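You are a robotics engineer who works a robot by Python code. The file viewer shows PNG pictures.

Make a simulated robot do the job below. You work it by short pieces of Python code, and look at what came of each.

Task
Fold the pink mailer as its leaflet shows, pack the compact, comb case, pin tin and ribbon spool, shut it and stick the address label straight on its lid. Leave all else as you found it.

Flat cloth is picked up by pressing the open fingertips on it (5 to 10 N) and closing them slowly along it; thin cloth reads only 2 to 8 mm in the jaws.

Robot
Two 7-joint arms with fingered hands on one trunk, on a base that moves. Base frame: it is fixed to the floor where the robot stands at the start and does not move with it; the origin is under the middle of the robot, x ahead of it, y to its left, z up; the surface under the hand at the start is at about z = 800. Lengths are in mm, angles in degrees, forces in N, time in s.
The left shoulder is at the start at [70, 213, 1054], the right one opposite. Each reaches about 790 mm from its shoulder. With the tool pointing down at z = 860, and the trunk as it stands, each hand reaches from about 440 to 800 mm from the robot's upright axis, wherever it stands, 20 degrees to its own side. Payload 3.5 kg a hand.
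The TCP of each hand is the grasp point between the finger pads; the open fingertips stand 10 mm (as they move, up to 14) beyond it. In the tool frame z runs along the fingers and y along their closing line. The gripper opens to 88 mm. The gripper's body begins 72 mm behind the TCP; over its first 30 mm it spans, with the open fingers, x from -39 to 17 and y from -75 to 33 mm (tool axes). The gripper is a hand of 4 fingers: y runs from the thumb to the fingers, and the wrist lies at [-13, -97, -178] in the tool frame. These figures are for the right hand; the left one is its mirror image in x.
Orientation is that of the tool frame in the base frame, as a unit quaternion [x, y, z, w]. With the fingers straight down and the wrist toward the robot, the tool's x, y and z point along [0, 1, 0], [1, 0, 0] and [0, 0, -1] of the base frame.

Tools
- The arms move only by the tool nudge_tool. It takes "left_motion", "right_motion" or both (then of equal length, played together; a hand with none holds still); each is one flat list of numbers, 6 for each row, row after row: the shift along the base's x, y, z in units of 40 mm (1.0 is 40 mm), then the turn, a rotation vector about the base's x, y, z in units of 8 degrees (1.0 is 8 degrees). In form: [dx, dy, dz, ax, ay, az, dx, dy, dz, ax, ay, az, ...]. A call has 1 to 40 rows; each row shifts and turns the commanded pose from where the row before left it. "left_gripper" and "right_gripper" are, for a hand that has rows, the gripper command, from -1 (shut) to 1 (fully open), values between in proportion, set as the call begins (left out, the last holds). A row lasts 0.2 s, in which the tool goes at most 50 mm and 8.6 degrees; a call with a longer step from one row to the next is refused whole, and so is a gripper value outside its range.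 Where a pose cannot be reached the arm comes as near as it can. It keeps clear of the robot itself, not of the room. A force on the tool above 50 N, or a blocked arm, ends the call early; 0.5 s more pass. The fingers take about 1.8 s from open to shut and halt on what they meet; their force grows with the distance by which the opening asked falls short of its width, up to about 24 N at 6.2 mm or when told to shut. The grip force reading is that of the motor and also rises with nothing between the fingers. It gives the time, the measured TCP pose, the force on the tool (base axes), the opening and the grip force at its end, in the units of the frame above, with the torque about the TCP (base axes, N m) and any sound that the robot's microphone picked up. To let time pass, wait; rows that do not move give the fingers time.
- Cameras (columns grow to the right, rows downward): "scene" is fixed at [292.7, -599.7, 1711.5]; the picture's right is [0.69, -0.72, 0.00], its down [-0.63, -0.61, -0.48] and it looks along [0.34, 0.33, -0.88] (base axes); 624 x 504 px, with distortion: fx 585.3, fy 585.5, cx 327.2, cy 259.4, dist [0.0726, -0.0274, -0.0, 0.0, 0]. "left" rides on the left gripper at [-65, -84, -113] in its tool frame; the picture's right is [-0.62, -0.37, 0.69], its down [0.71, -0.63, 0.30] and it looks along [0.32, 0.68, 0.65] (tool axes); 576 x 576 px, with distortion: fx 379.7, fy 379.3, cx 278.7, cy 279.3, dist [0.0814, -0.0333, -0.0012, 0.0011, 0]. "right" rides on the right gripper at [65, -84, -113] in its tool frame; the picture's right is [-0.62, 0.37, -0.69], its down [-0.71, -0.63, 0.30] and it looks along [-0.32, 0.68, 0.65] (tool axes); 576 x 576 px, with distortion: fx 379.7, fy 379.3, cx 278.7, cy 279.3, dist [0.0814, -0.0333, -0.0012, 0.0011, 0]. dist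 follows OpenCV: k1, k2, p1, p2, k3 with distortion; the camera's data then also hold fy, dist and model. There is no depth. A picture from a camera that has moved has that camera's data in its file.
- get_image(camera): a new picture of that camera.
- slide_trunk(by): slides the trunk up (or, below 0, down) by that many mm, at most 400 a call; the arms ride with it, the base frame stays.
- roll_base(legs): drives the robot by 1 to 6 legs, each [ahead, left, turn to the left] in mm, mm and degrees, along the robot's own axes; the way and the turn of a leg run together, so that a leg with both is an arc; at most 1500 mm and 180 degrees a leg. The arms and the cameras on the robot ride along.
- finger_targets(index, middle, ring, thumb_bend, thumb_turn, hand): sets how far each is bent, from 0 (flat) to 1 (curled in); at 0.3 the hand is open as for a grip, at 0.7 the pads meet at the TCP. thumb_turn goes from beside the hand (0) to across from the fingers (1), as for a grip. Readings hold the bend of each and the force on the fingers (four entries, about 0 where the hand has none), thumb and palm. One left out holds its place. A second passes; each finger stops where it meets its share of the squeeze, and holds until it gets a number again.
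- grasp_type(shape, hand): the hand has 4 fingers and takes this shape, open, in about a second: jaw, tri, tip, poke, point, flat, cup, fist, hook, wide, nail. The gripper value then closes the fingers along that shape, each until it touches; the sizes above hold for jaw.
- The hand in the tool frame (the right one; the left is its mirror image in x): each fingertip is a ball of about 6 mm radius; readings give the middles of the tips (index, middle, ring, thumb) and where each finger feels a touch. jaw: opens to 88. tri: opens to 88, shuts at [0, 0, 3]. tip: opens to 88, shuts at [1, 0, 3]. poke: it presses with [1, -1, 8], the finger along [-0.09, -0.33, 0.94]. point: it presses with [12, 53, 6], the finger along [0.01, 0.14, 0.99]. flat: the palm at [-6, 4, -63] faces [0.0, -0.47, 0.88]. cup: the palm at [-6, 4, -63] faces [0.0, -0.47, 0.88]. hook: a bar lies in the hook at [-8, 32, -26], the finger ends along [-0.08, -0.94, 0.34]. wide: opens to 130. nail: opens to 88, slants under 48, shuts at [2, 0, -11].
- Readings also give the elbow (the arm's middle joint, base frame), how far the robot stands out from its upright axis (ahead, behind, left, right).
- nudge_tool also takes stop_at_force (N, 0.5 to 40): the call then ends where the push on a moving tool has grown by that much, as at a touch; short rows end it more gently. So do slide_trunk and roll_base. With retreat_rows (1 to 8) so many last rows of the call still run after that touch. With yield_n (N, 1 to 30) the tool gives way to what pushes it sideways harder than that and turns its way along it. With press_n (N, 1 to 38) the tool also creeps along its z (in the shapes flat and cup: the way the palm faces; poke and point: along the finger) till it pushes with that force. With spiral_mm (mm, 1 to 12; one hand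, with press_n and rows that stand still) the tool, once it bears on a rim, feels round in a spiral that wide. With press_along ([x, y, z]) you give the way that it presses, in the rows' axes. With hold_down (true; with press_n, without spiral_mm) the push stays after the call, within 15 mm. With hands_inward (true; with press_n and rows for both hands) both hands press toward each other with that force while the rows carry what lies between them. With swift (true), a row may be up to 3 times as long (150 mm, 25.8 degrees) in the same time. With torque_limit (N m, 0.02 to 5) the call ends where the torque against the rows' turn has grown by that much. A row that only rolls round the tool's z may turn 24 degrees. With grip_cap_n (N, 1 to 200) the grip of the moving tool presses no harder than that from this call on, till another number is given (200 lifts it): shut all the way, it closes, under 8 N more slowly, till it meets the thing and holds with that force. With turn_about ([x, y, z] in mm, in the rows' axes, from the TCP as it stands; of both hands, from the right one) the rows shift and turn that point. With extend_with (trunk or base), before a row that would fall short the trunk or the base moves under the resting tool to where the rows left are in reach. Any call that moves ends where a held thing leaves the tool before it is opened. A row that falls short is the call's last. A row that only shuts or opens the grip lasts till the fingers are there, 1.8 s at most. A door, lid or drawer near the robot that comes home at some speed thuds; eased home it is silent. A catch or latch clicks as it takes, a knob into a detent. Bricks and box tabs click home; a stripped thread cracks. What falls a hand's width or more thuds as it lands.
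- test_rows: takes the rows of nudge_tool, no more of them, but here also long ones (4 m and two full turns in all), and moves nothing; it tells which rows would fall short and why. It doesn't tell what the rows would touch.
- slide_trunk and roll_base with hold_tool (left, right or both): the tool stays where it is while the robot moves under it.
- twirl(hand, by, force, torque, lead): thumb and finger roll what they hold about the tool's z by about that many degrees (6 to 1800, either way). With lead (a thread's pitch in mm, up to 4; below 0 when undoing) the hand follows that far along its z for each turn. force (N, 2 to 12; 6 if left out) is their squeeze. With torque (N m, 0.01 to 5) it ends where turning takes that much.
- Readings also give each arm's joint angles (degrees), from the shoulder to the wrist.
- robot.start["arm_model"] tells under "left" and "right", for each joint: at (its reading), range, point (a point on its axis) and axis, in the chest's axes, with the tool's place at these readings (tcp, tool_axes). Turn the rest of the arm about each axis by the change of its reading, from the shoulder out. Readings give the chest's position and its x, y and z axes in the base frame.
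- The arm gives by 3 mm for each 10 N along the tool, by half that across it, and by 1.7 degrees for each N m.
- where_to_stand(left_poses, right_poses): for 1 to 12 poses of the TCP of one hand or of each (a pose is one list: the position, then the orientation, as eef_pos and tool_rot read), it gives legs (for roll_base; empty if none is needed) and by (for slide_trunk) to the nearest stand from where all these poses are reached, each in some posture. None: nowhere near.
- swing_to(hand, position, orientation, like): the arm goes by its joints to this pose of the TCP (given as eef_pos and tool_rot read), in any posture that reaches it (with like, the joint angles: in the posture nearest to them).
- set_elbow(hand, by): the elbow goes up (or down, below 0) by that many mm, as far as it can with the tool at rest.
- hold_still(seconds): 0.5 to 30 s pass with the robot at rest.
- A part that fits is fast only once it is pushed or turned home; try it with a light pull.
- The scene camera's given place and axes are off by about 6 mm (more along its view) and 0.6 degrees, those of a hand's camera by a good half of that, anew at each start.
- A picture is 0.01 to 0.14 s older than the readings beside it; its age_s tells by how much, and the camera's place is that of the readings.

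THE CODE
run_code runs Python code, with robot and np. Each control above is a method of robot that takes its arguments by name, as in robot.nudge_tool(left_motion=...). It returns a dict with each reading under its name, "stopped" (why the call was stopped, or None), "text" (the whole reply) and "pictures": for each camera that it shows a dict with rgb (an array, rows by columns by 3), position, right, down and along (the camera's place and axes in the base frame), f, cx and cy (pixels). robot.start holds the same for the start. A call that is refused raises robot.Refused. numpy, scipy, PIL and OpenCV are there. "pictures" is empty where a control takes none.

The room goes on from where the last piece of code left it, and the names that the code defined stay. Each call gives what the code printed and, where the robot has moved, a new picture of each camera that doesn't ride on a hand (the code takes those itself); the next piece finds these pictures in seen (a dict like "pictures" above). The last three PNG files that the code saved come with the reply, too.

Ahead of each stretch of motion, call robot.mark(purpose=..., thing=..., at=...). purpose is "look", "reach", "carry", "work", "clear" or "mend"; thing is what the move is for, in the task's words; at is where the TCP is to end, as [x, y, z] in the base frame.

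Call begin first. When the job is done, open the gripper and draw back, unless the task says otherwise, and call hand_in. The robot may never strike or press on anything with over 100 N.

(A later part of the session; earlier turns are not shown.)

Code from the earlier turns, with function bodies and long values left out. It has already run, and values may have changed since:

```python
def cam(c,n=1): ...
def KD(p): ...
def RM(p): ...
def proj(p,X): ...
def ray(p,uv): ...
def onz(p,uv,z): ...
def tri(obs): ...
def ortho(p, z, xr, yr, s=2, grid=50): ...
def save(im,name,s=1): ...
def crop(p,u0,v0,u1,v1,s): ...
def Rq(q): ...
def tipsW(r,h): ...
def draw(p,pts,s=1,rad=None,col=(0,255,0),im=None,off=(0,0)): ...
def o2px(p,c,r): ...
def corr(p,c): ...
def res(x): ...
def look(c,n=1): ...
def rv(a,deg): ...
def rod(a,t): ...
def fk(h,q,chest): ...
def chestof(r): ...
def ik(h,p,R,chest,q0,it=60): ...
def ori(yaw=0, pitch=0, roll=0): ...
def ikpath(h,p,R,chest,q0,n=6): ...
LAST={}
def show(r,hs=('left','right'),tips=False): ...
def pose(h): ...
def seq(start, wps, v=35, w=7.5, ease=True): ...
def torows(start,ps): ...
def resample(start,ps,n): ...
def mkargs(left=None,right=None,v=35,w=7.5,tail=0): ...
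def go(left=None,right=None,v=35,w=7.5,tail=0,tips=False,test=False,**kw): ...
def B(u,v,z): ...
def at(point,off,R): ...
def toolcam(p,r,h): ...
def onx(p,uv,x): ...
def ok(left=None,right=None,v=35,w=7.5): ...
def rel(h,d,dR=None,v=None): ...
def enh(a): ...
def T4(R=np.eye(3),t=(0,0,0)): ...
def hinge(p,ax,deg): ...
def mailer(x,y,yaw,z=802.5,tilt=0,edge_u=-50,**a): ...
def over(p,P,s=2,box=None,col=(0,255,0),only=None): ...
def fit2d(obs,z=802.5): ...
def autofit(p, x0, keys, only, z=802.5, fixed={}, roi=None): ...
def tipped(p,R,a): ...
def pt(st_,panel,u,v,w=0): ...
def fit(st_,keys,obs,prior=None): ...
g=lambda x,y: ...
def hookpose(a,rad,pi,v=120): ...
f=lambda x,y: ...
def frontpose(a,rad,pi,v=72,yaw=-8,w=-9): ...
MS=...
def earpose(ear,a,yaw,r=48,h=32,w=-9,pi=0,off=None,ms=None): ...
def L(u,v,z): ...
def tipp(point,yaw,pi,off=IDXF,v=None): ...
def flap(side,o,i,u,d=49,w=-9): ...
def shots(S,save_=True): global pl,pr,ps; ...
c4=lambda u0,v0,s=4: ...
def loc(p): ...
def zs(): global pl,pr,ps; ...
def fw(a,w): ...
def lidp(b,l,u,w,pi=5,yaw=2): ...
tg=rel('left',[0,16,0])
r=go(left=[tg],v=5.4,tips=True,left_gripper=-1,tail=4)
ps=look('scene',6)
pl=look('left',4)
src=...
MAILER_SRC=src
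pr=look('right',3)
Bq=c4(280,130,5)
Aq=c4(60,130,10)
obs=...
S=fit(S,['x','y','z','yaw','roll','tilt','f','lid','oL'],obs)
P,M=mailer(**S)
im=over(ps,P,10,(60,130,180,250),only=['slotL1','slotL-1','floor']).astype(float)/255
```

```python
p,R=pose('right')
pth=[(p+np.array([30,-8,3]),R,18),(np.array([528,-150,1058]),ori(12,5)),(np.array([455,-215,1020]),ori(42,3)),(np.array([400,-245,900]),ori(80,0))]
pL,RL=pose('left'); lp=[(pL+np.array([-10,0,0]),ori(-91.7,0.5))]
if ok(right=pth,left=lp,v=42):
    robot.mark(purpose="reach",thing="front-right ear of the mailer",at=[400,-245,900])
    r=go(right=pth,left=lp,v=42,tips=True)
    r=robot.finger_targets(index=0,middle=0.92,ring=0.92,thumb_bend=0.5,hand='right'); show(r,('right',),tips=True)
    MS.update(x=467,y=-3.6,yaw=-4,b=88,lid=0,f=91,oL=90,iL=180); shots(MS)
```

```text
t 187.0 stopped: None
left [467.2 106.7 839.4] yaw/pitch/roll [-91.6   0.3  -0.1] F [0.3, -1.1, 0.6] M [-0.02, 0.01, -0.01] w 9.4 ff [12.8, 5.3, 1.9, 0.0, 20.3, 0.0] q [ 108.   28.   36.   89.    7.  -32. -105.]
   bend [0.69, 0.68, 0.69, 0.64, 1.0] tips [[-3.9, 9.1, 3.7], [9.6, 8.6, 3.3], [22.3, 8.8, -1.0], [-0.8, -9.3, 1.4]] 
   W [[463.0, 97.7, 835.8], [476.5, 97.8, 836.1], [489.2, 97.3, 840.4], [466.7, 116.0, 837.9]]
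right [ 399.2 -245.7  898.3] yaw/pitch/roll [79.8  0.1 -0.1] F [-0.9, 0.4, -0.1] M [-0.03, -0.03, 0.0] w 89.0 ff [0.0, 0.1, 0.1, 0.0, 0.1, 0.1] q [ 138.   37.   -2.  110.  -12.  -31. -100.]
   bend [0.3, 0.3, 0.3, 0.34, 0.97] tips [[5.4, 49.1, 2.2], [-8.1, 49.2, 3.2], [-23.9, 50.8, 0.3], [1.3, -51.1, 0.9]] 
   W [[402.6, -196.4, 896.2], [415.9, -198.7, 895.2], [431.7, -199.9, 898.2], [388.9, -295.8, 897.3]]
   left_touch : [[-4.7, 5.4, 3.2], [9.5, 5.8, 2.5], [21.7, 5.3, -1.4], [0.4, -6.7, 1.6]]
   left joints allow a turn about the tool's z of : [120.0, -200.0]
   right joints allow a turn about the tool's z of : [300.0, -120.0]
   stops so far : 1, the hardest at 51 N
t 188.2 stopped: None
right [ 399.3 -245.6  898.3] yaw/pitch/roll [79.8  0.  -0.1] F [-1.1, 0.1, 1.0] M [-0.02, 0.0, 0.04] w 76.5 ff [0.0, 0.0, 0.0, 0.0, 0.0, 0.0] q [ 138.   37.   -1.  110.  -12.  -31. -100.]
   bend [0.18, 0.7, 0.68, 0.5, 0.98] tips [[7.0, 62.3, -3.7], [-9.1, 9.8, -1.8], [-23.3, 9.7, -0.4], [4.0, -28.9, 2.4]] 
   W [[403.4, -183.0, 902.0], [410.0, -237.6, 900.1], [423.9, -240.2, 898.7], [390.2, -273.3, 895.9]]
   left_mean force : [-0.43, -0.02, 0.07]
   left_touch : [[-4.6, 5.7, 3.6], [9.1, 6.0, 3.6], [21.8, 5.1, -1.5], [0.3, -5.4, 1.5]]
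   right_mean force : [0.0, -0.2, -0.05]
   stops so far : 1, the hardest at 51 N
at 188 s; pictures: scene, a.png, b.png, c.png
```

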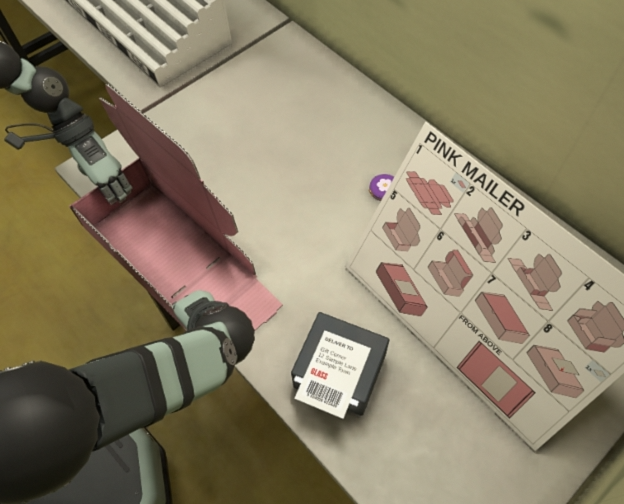

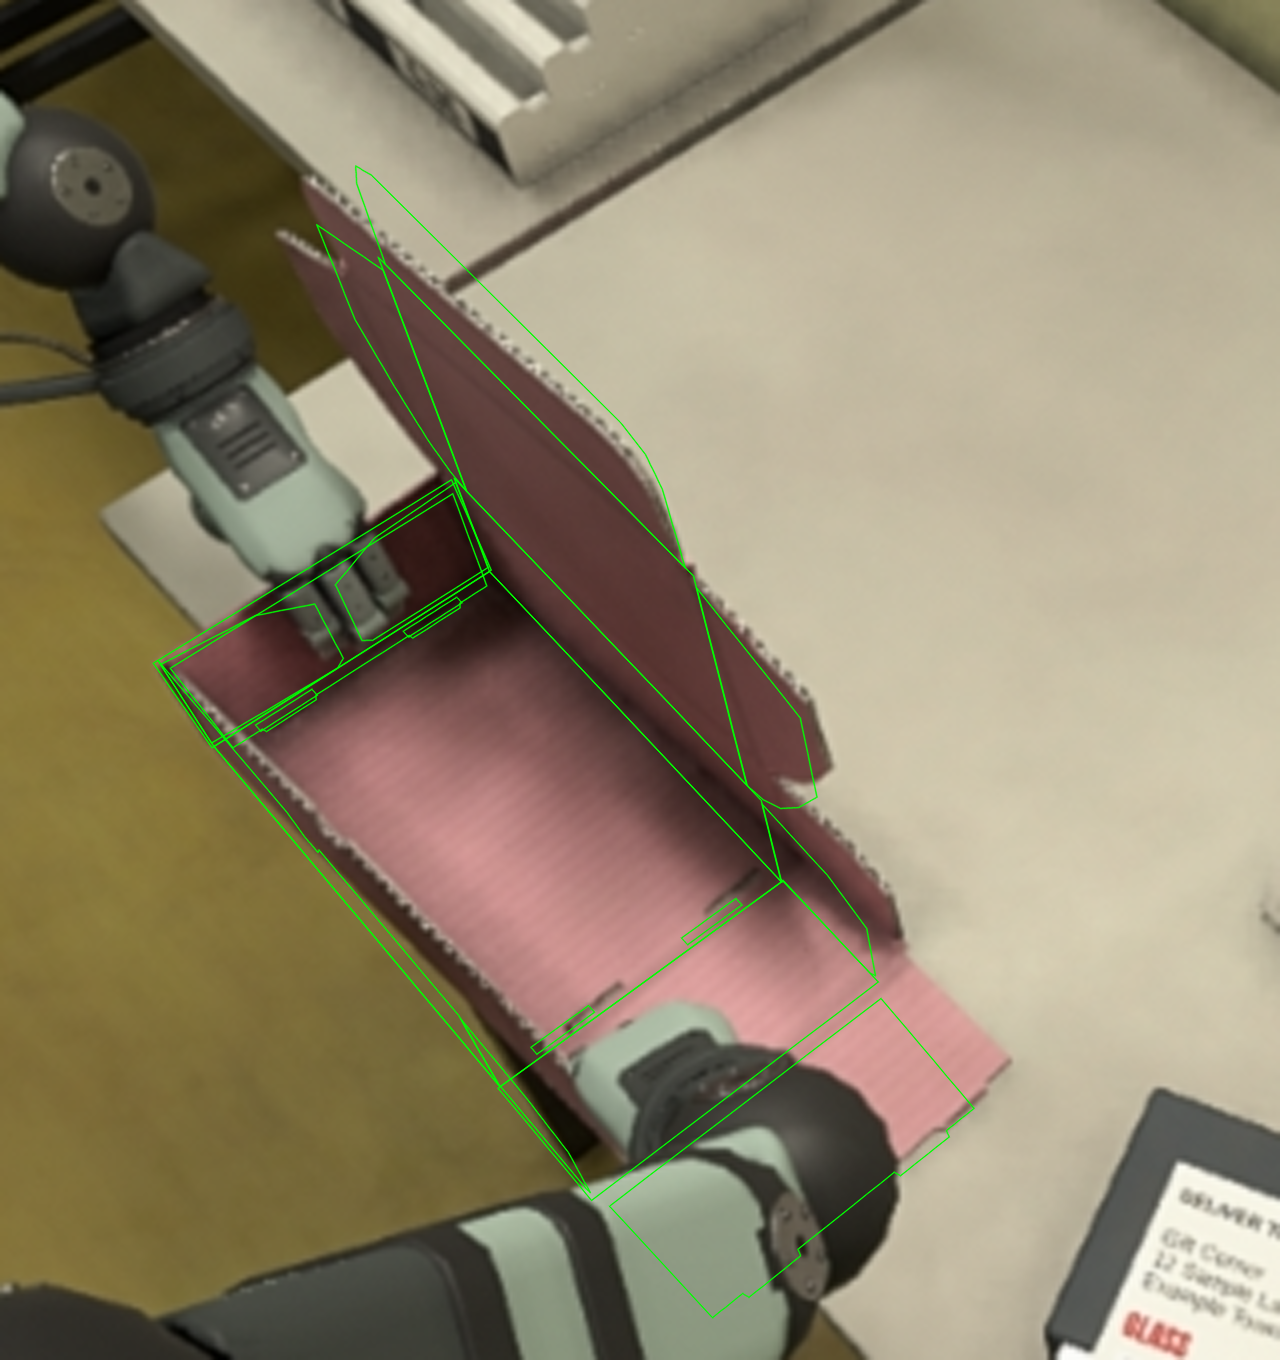

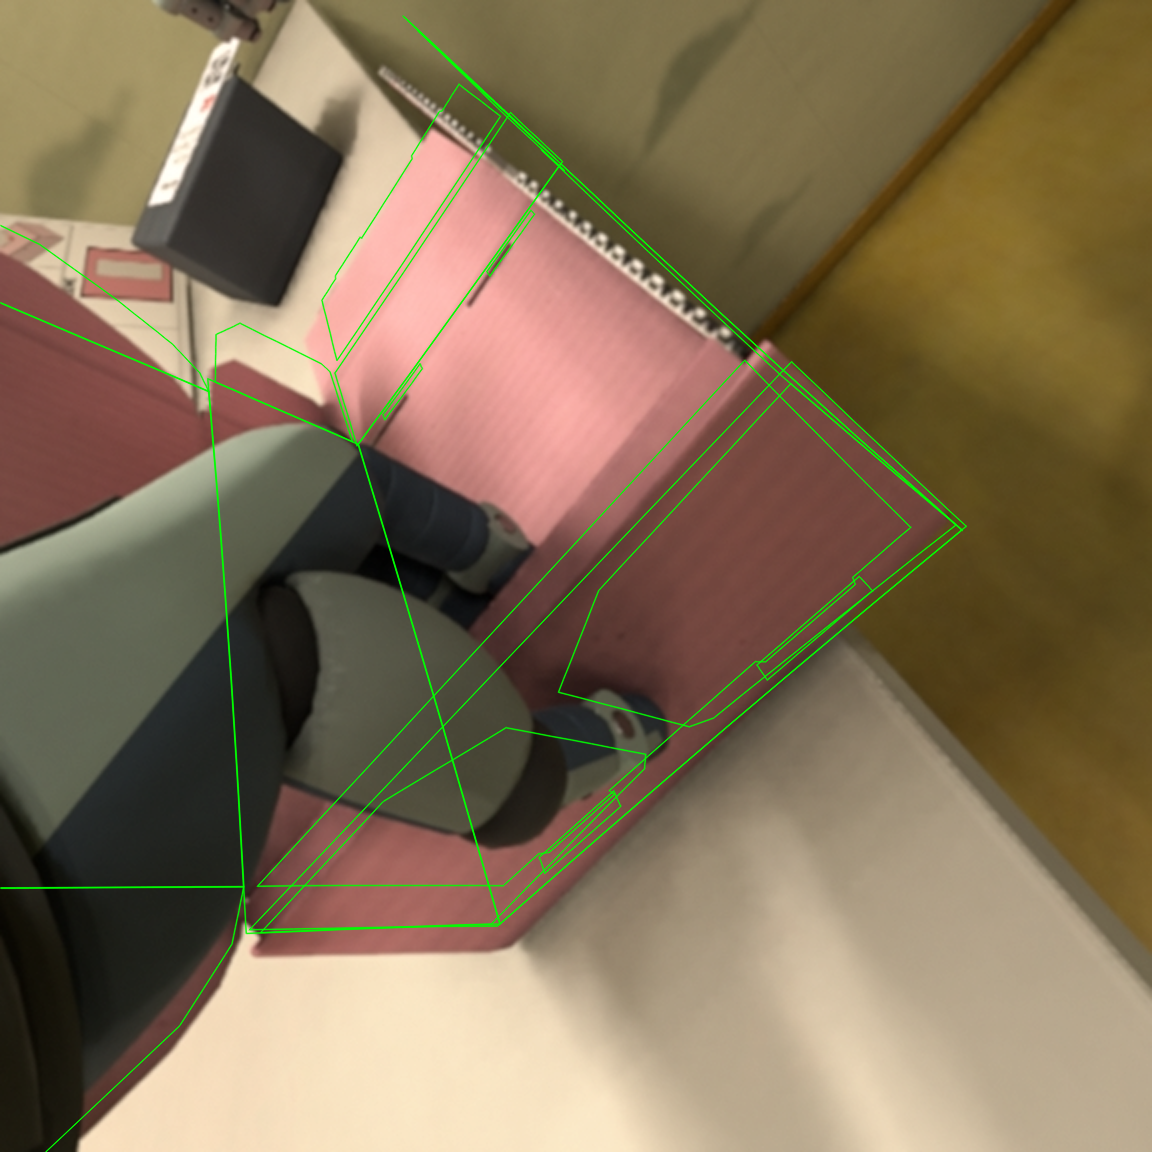

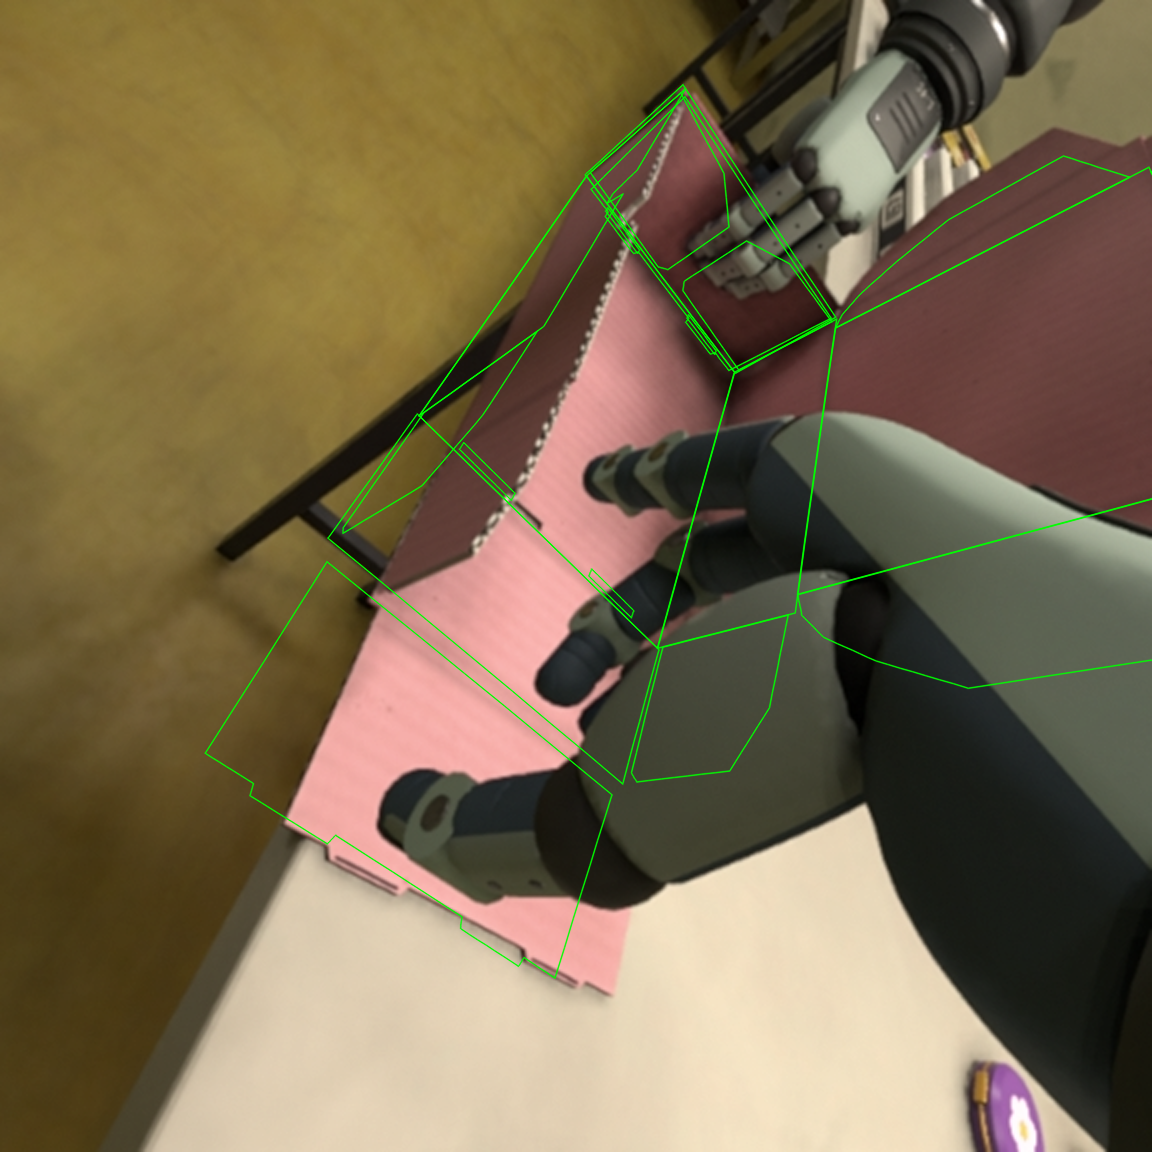

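```python
pr=look('right',8)
im=crop(pr,290,90,410,210,10).astype(float)/255; save((np.clip(im*1.6,0,1)**0.55*255).astype(np.uint8),'a.png',1)
obs=[('iR',(68,-256),ps,f(1011,1060)),('iR',(-68,-256),pr,g(285,823)),('iR',(68,-256),pr,g(612,993)),('dR',(203,-163),ps,f(832,766)),('dL',(258,163),ps,f(279,235)),
('oL',(-75,114,-3),pl,g(964,526)),('oL',(75,114,-3),pl,g(510,948)),('oL',(75,182,-3),pl,g(252,955)),('oL',(-75,182,-3),pl,g(772,345)),
('floor',(24.5,-109.5),ps,f(708,909)),('floor',(-24.5,-109.5),ps,f(620,986)),('floor',(-54,-109.5),pl,g(511,244)),('floor',(-24.5,-109.5),pl,g(469,305)),('feR',(-124,-182.5),pr,g(474,552)),('feR',(-82,-182.5),pr,g(376,595)),('beR',(124,-182.5),ps,f(888,893))]
S=fit(MS,['x','y','yaw','f','b','lid','oL'],obs)
MS.update({k:S[k] for k in ['x','y','yaw','f','b','lid']})
P,M=mailer(**MS); save(over(pr,P,2),'b.png',1)
im=over(pr,P,10,(290,90,410,210),only=['slotL1','slotL-1','floor']).astype(float)/255; save((np.clip(im*1.6,0,1)**0.55*255).astype(np.uint8),'c.png',1)
```

```text
{'x': 474.6, 'y': -3.5, 'yaw': 0.3, 'tilt': 0, 'b': 92.0, 'lid': -1.7, 'f': 93.0, 'feL': 92, 'beL': 92, 'oL': 92.5, 'iL': 180} res [0.5 1.5 0.6 0.9 0.6 2.2 2.2 0.3 0.8 2.9 1.4 2.3 1.8 0.7 4.8 0.6]
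at 188 s; pictures: a.png, b.png, c.png
```

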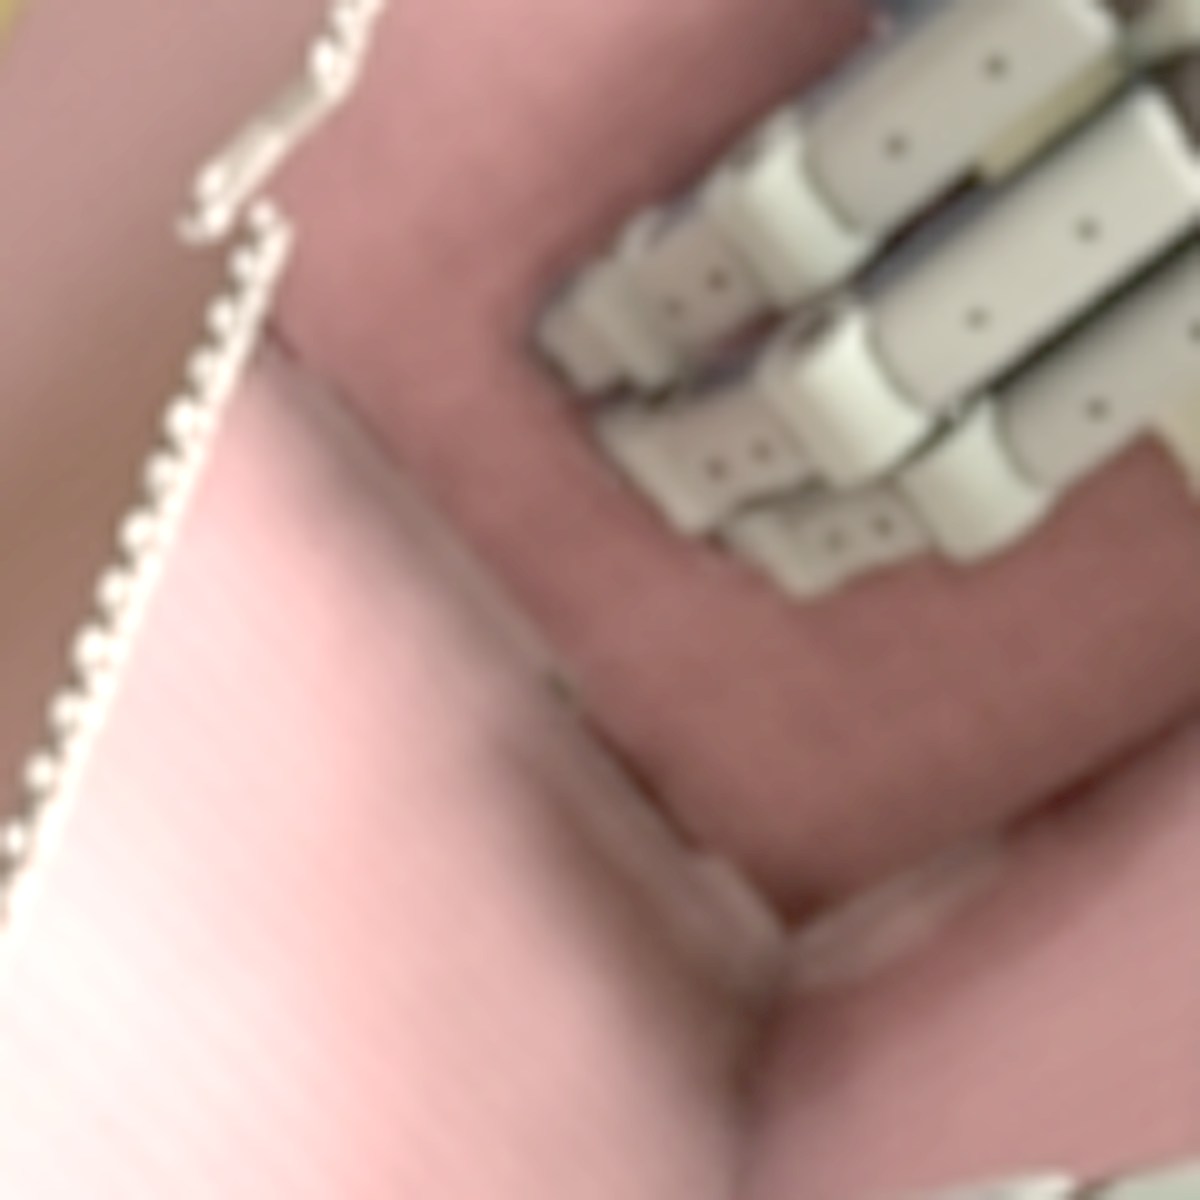

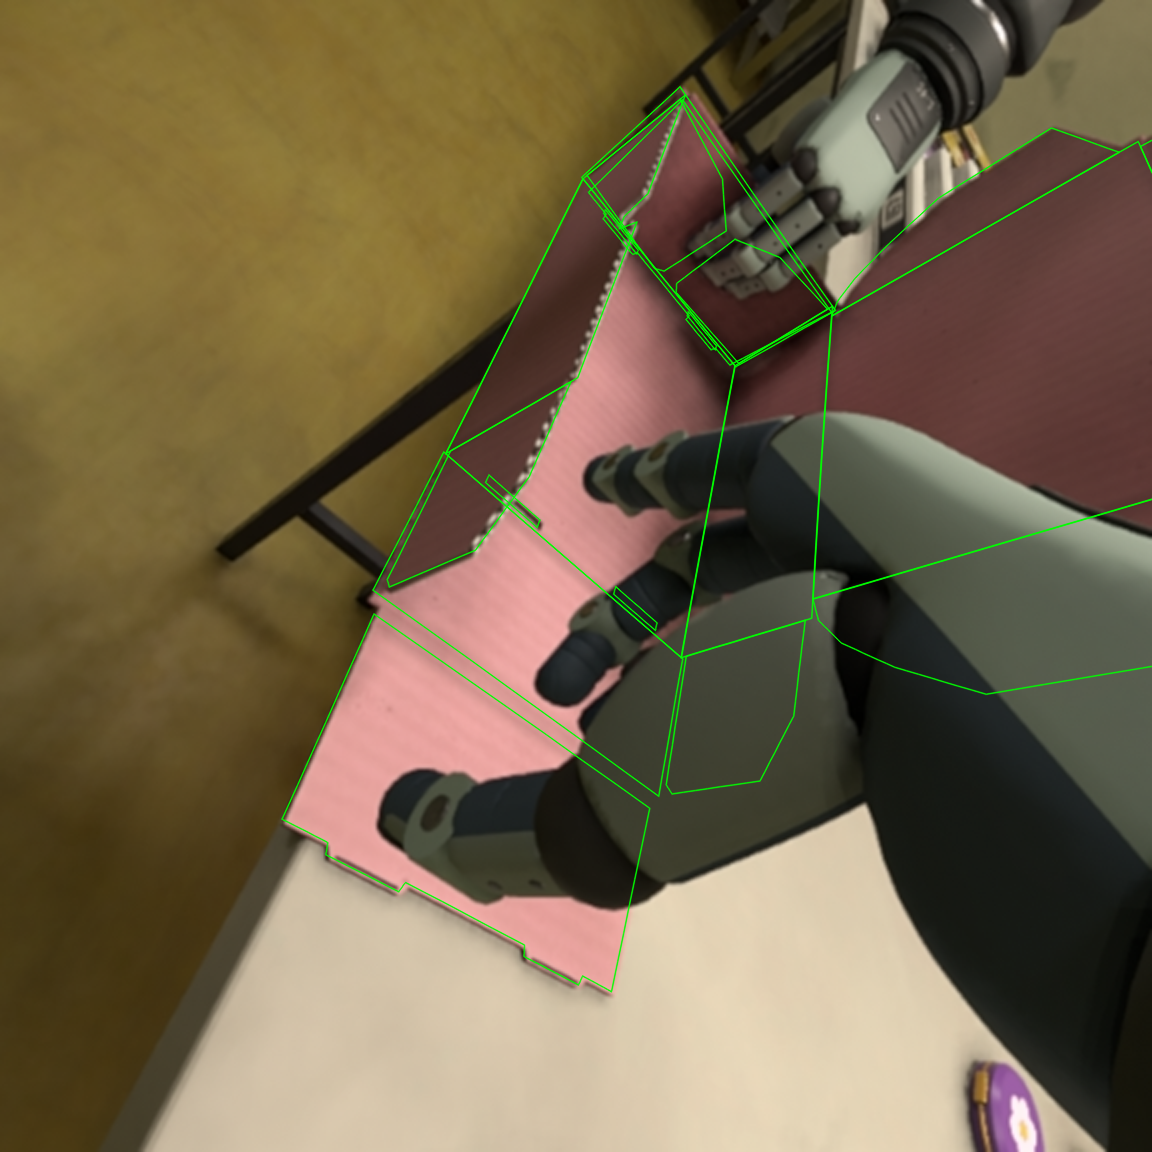

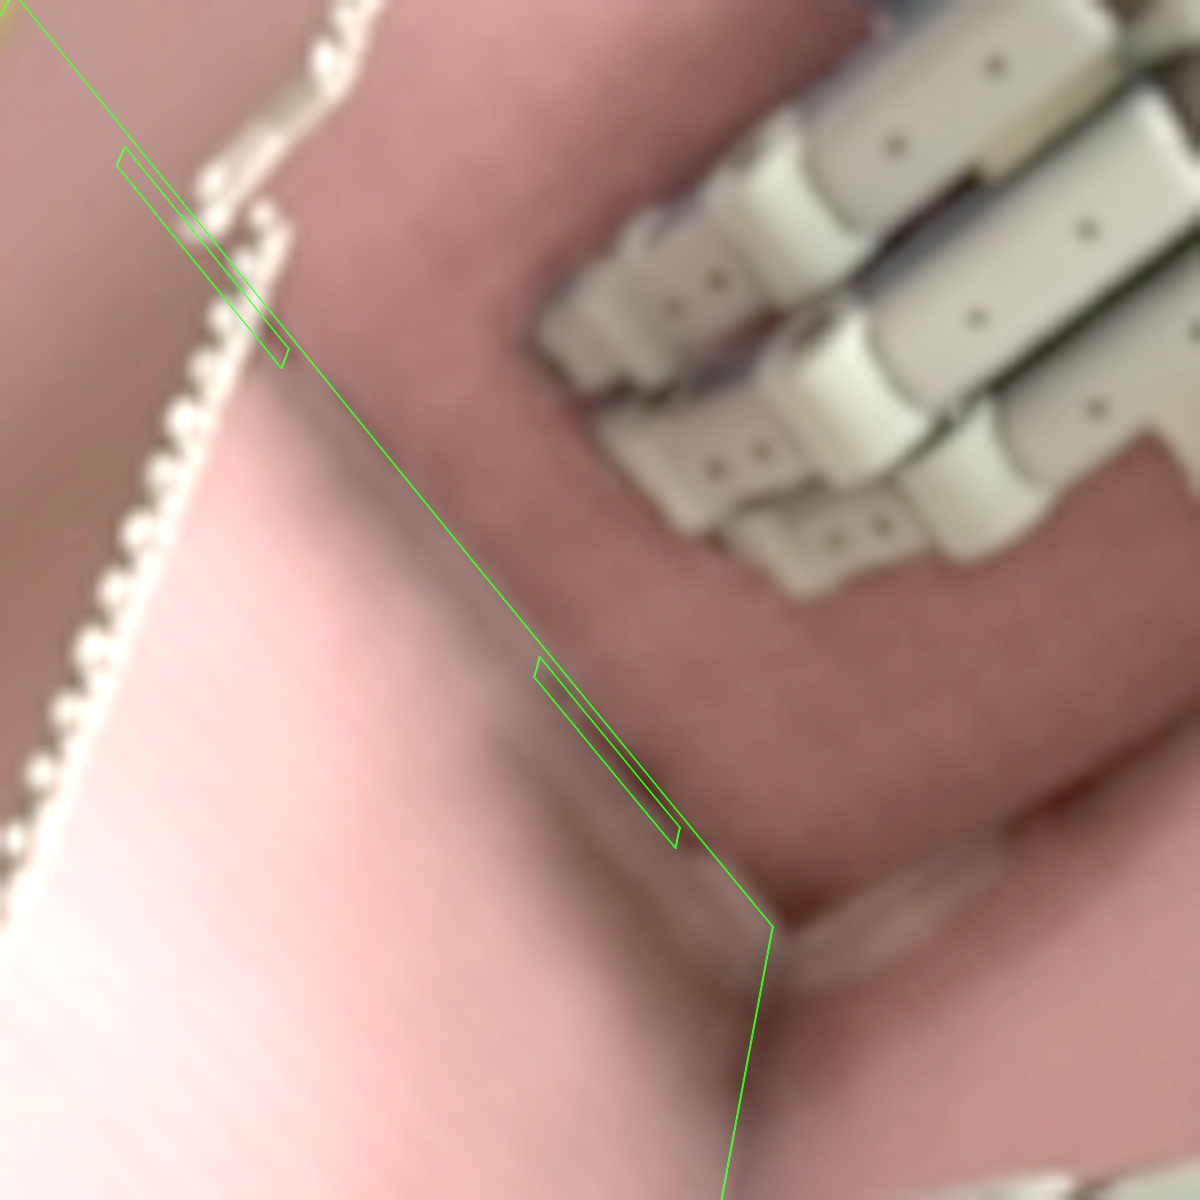

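```python
pL,RL=pose('left'); lp=[(pL+np.array([-4,0,0]),ori(-98,0.3))]
robot.mark(purpose="carry",thing="mailer",at=np.round(lp[0][0]).tolist())
r=go(left=lp,v=3,w=2,tips=True)
S=dict(MS); S.update(x=463,yaw=-4); shots(S)
```

```text
t 189.5 stopped: None
left [464.1 105.8 840.2] yaw/pitch/roll [-98.    0.4  -0.2] F [0.2, 0.1, -0.6] M [0.01, -0.01, 0.0] w 9.5 ff [13.8, 4.4, 2.3, 0.1, 20.9, 0.0] q [ 108.   26.   35.   87.    6.  -37. -109.]
   bend [0.68, 0.69, 0.7, 0.64, 1.0] tips [[-5.7, 8.7, 3.6], [9.9, 8.0, 2.0], [22.9, 6.9, -0.3], [-0.8, -10.2, 1.4]] 
   W [[457.2, 98.0, 836.7], [472.8, 96.5, 838.2], [485.8, 95.8, 840.5], [464.7, 116.0, 838.7]]
right [ 399.2 -245.7  898.3] yaw/pitch/roll [79.8  0.1 -0.1] F [-0.4, 0.1, -0.6] M [-0.02, 0.0, -0.02] w 90.4 ff [0.1, 0.1, 0.0, 0.0, 0.0, 0.0] q [ 138.   37.   -2.  110.  -12.  -31. -100.]
   bend [0.06, 0.89, 0.86, 0.5, 0.97] tips [[8.5, 74.9, -14.0], [-8.0, -12.6, -31.3], [-20.1, -17.1, -28.0], [2.9, -28.8, 1.7]] 
   W [[404.1, -170.5, 912.4], [404.8, -259.6, 929.6], [415.9, -266.1, 926.3], [391.2, -273.5, 896.5]]
   left_touch : [[-4.9, 5.8, 3.2], [9.4, 4.6, 2.1], [21.9, 3.7, -0.1], [-0.6, -7.3, 0.4]]
   left joints allow a turn about the tool's z of : [110.0, -210.0]
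   stops so far : 1, the hardest at 51 N
at 189 s; pictures: scene, a.png, b.png, c.png
```

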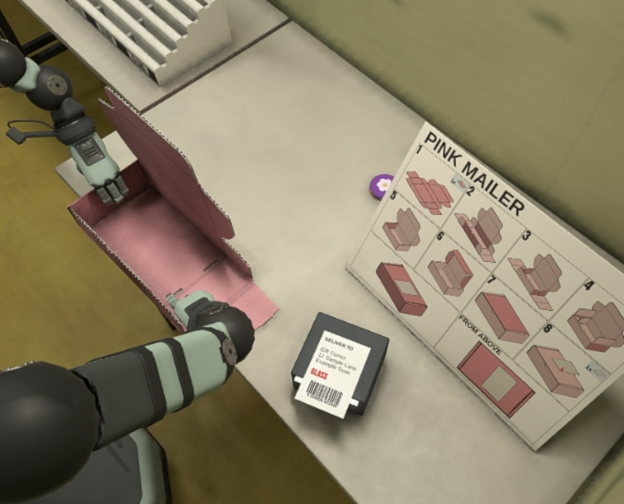

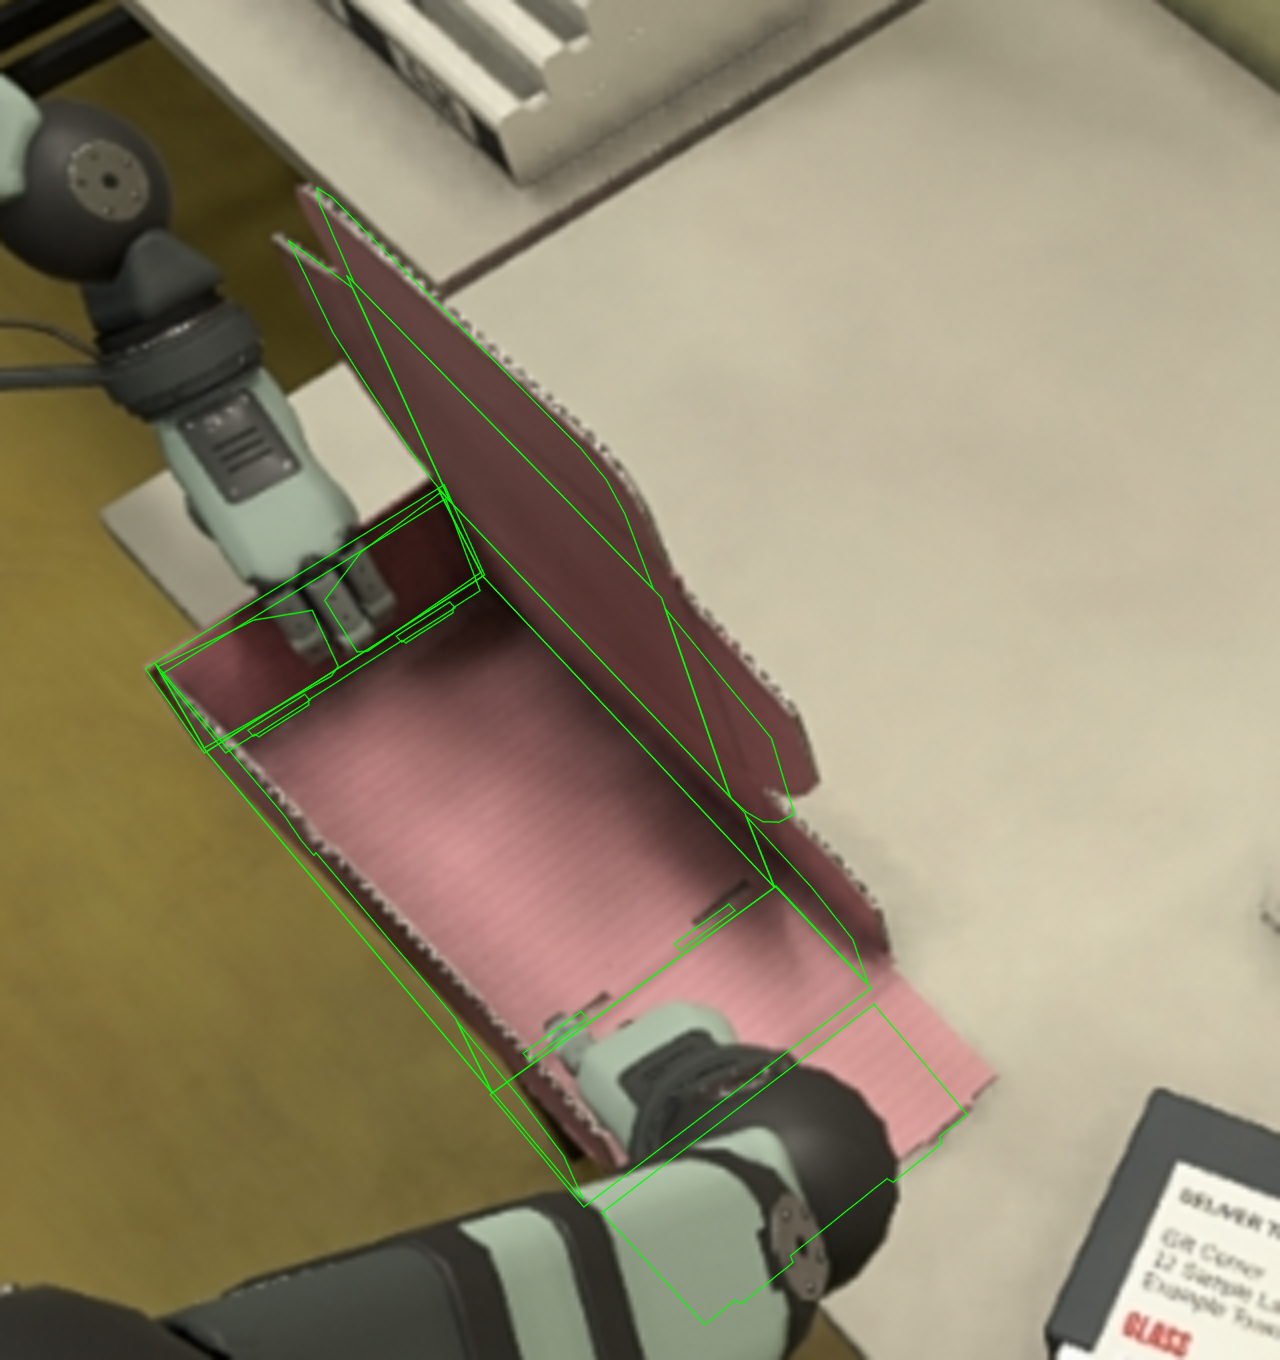

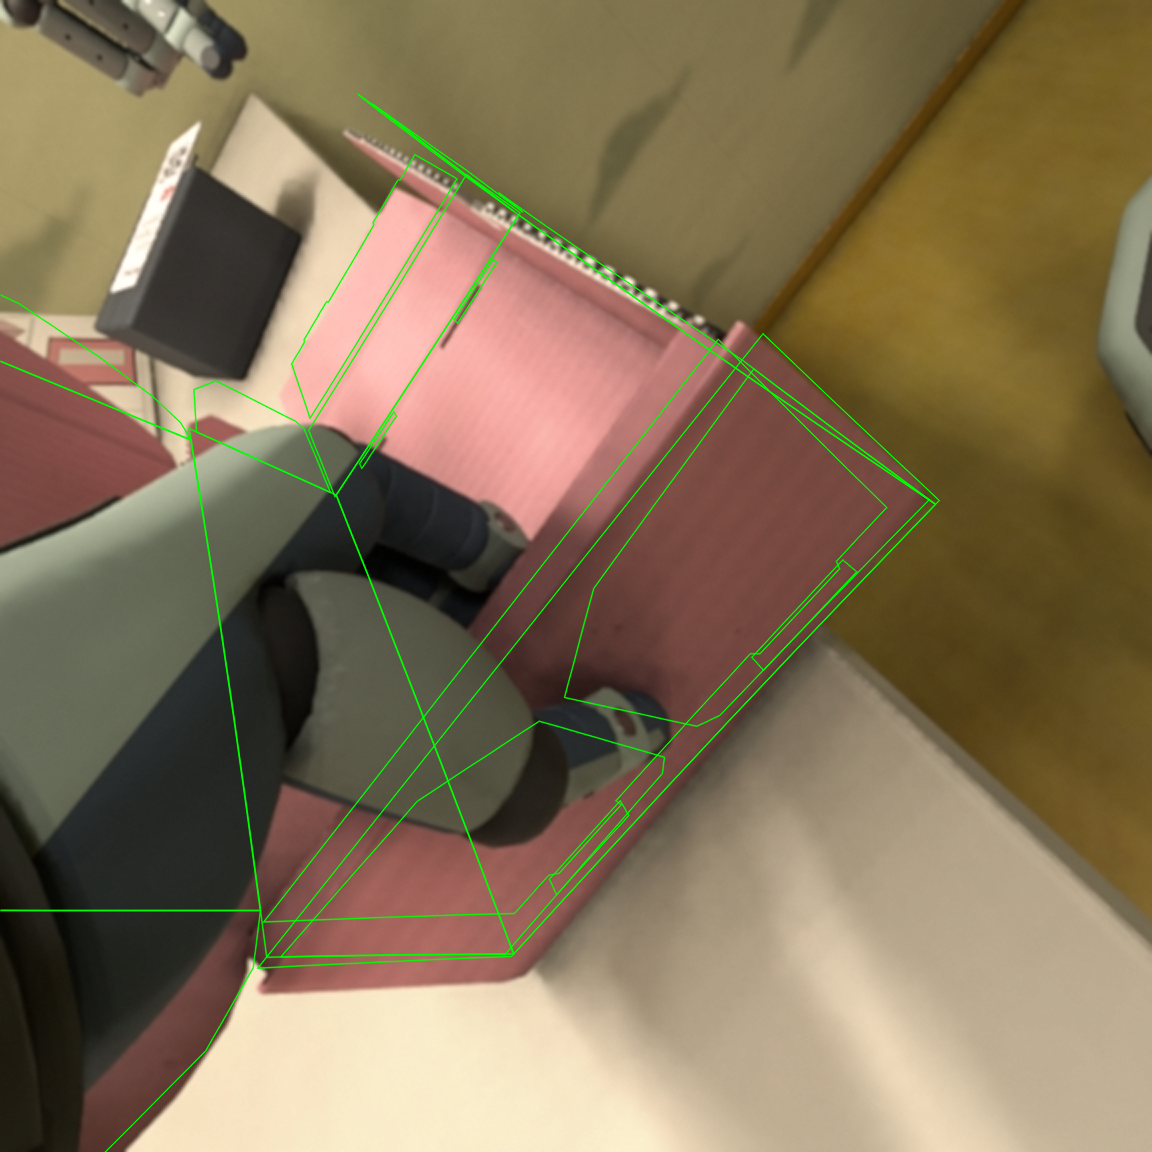

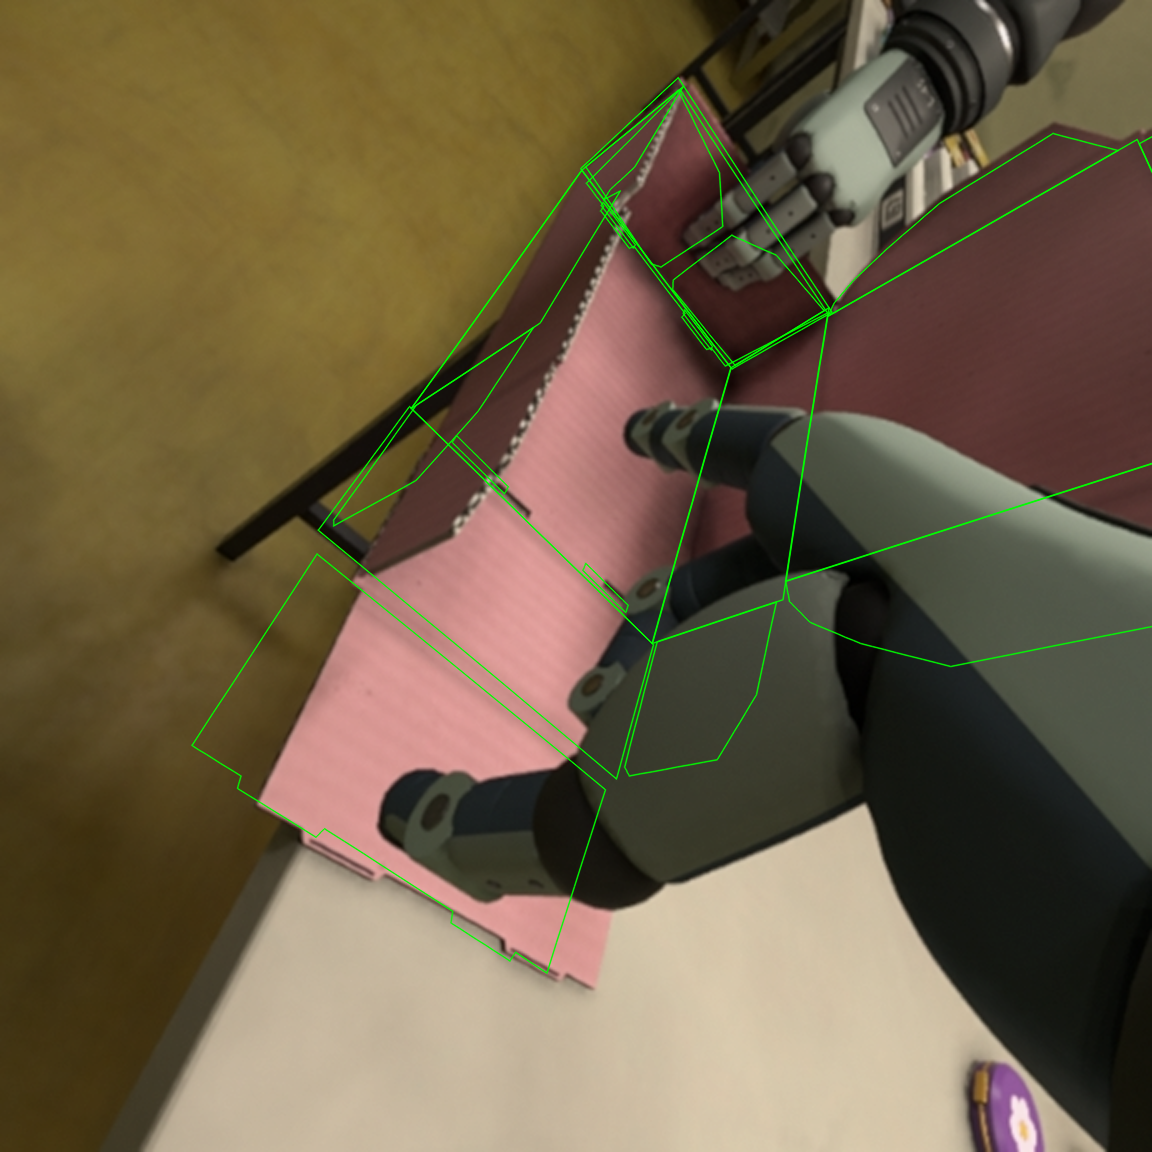

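```python
pL,RL=pose('left'); lp=[(pL+np.array([-3,0,0]),ori(-101.5,0.3))]
robot.mark(purpose="carry",thing="mailer",at=np.round(lp[0][0]).tolist())
r=go(left=lp,v=3,w=1.8,tips=True)
pr=look('right',2); S=dict(MS); S.update(x=465,yaw=-2.5)
save(over(pr,mailer(**S)[0],2),'c.png',1)
```

```text
t 190.4 stopped: None
left [460.5 106.1 839.7] yaw/pitch/roll [-101.6    0.2    0.4] F [0.0, 0.6, -0.3] M [-0.03, -0.02, 0.04] w 9.4 ff [13.4, 4.3, 2.9, 0.0, 21.0, 0.0] q [ 109.   25.   34.   87.    6.  -39. -112.]
   bend [0.69, 0.7, 0.7, 0.64, 1.0] tips [[-5.7, 8.7, 3.6], [9.3, 7.8, 2.2], [22.9, 6.4, 0.1], [-0.8, -10.2, 1.4]] 
   W [[453.2, 98.7, 836.1], [468.1, 96.6, 837.6], [481.6, 95.2, 839.8], [461.8, 116.2, 838.3]]
right [ 399.3 -245.7  898.3] yaw/pitch/roll [79.8  0.1 -0.1] F [-0.5, 0.3, 0.9] M [-0.01, 0.0, -0.04] w 97.4 ff [0.0, 0.0, 0.0, 0.0, 0.0, 0.0] q [ 138.   37.   -1.  110.  -12.  -31. -100.]
   bend [0.0, 0.92, 0.91, 0.6, 0.97] tips [[10.4, 81.1, -21.0], [-8.9, -10.6, -35.8], [-19.9, -15.9, -38.5], [2.9, -28.8, 1.7]] 
   W [[403.4, -164.1, 919.5], [406.1, -257.8, 934.1], [416.0, -264.9, 936.8], [391.3, -273.5, 896.5]]
   left_touch : [[-6.5, 5.5, 3.2], [7.3, 4.5, 2.0], [21.6, 2.1, -0.1], [-1.5, -6.4, 2.4]]
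   left joints allow a turn about the tool's z of : [110.0, -210.0]
   stops so far : 1, the hardest at 51 N
at 190 s; pictures: scene, c.png
```

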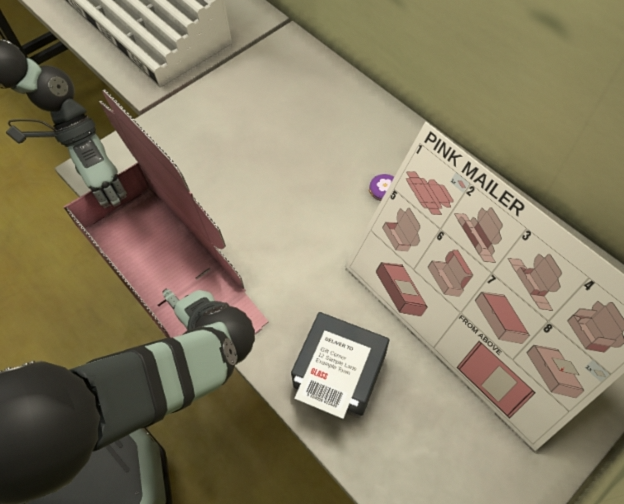

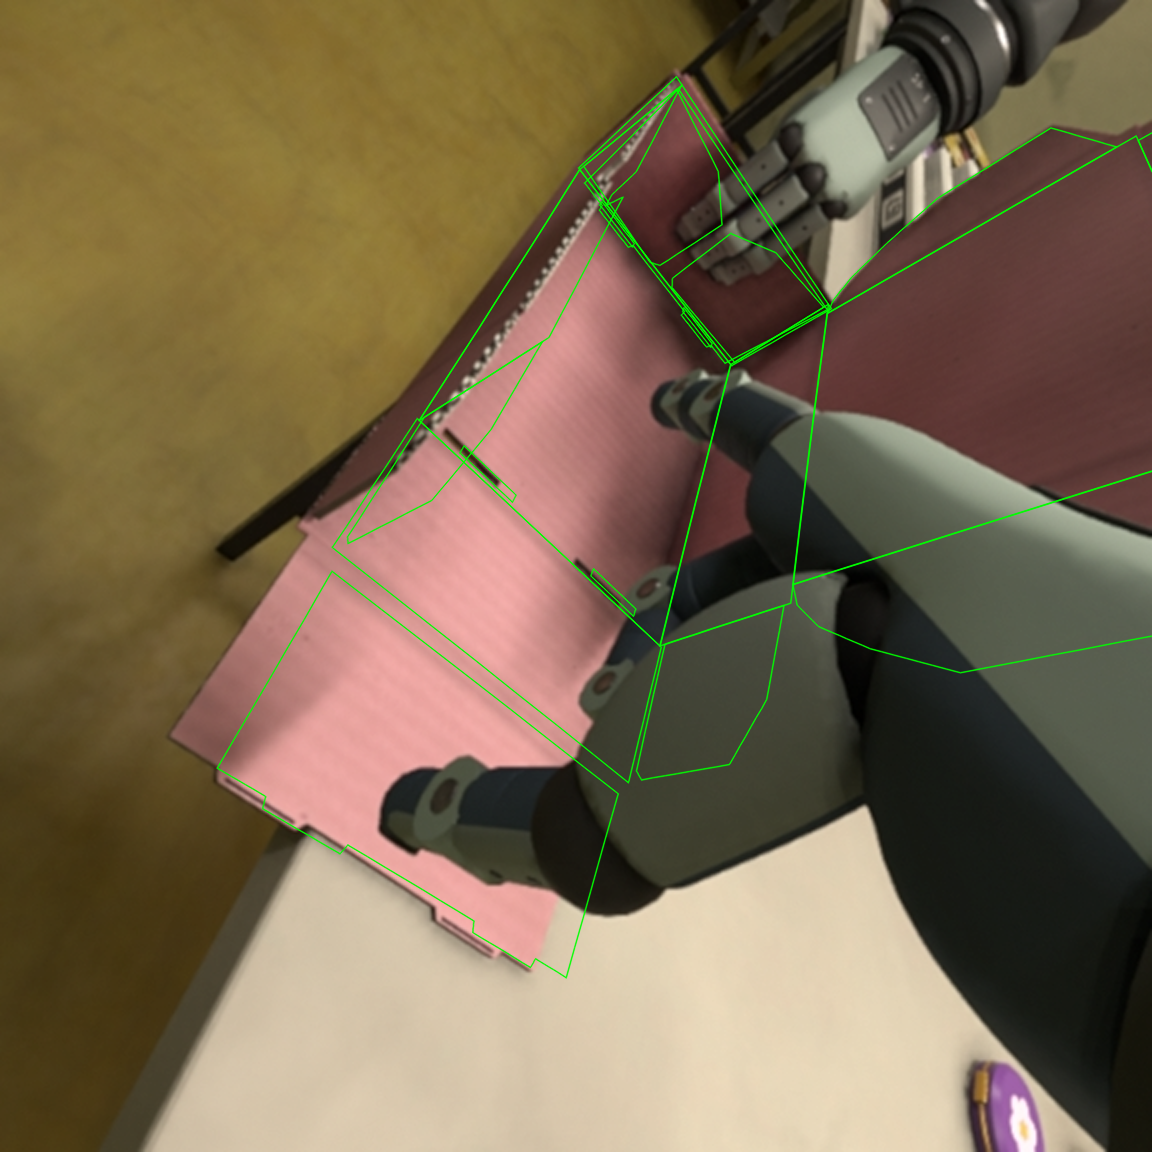

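```python
pL,RL=pose('left'); lp=[(pL+np.array([0,0,6]),ori(-95,0))]
robot.mark(purpose="clear",thing="left side wall of the mailer",at=np.round(lp[0][0]).tolist())
r=go(left=lp,v=3,w=2.5,tips=True,left_gripper=-0.1,tail=1)
S=dict(MS); S.update(x=458,yaw=-4.5); shots(S)
```

```text
t 191.7 stopped: None
left [461.2 107.  847.2] yaw/pitch/roll [-94.7   0.2  -0.1] F [-0.3, 0.3, -0.3] M [-0.01, 0.01, 0.0] w 40.9 ff [0.3, 0.1, 0.1, 0.0, 0.0, 0.0] q [ 110.   27.   35.   90.    7.  -34. -107.]
   bend [0.53, 0.52, 0.52, 0.53, 1.0] tips [[-5.4, 25.4, 2.7], [9.1, 25.6, 2.3], [23.2, 27.2, -1.2], [-0.4, -29.1, 2.5]] 
   W [[453.7, 82.1, 844.6], [468.2, 80.7, 845.0], [482.1, 78.0, 848.5], [463.2, 136.0, 844.6]]
right [ 399.2 -245.7  898.3] yaw/pitch/roll [79.8  0.1 -0.1] F [0.5, -1.2, 0.0] M [-0.02, -0.02, 0.02] w 97.4 ff [0.0, 0.0, 0.0, 0.0, 0.1, 0.0] q [ 138.   37.   -1.  110.  -12.  -31. -100.]
   bend [0.0, 0.92, 0.92, 0.6, 0.97] tips [[10.4, 81.1, -21.0], [-8.9, -10.6, -35.8], [-19.4, -12.7, -39.9], [2.9, -28.8, 1.7]] 
   W [[403.3, -164.1, 919.5], [406.0, -257.8, 934.1], [416.0, -261.7, 938.2], [391.2, -273.5, 896.5]]
   left joints allow a turn about the tool's z of : [120.0, -200.0]
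   stops so far : 1, the hardest at 51 N
at 192 s; pictures: scene, a.png, b.png, c.png
```

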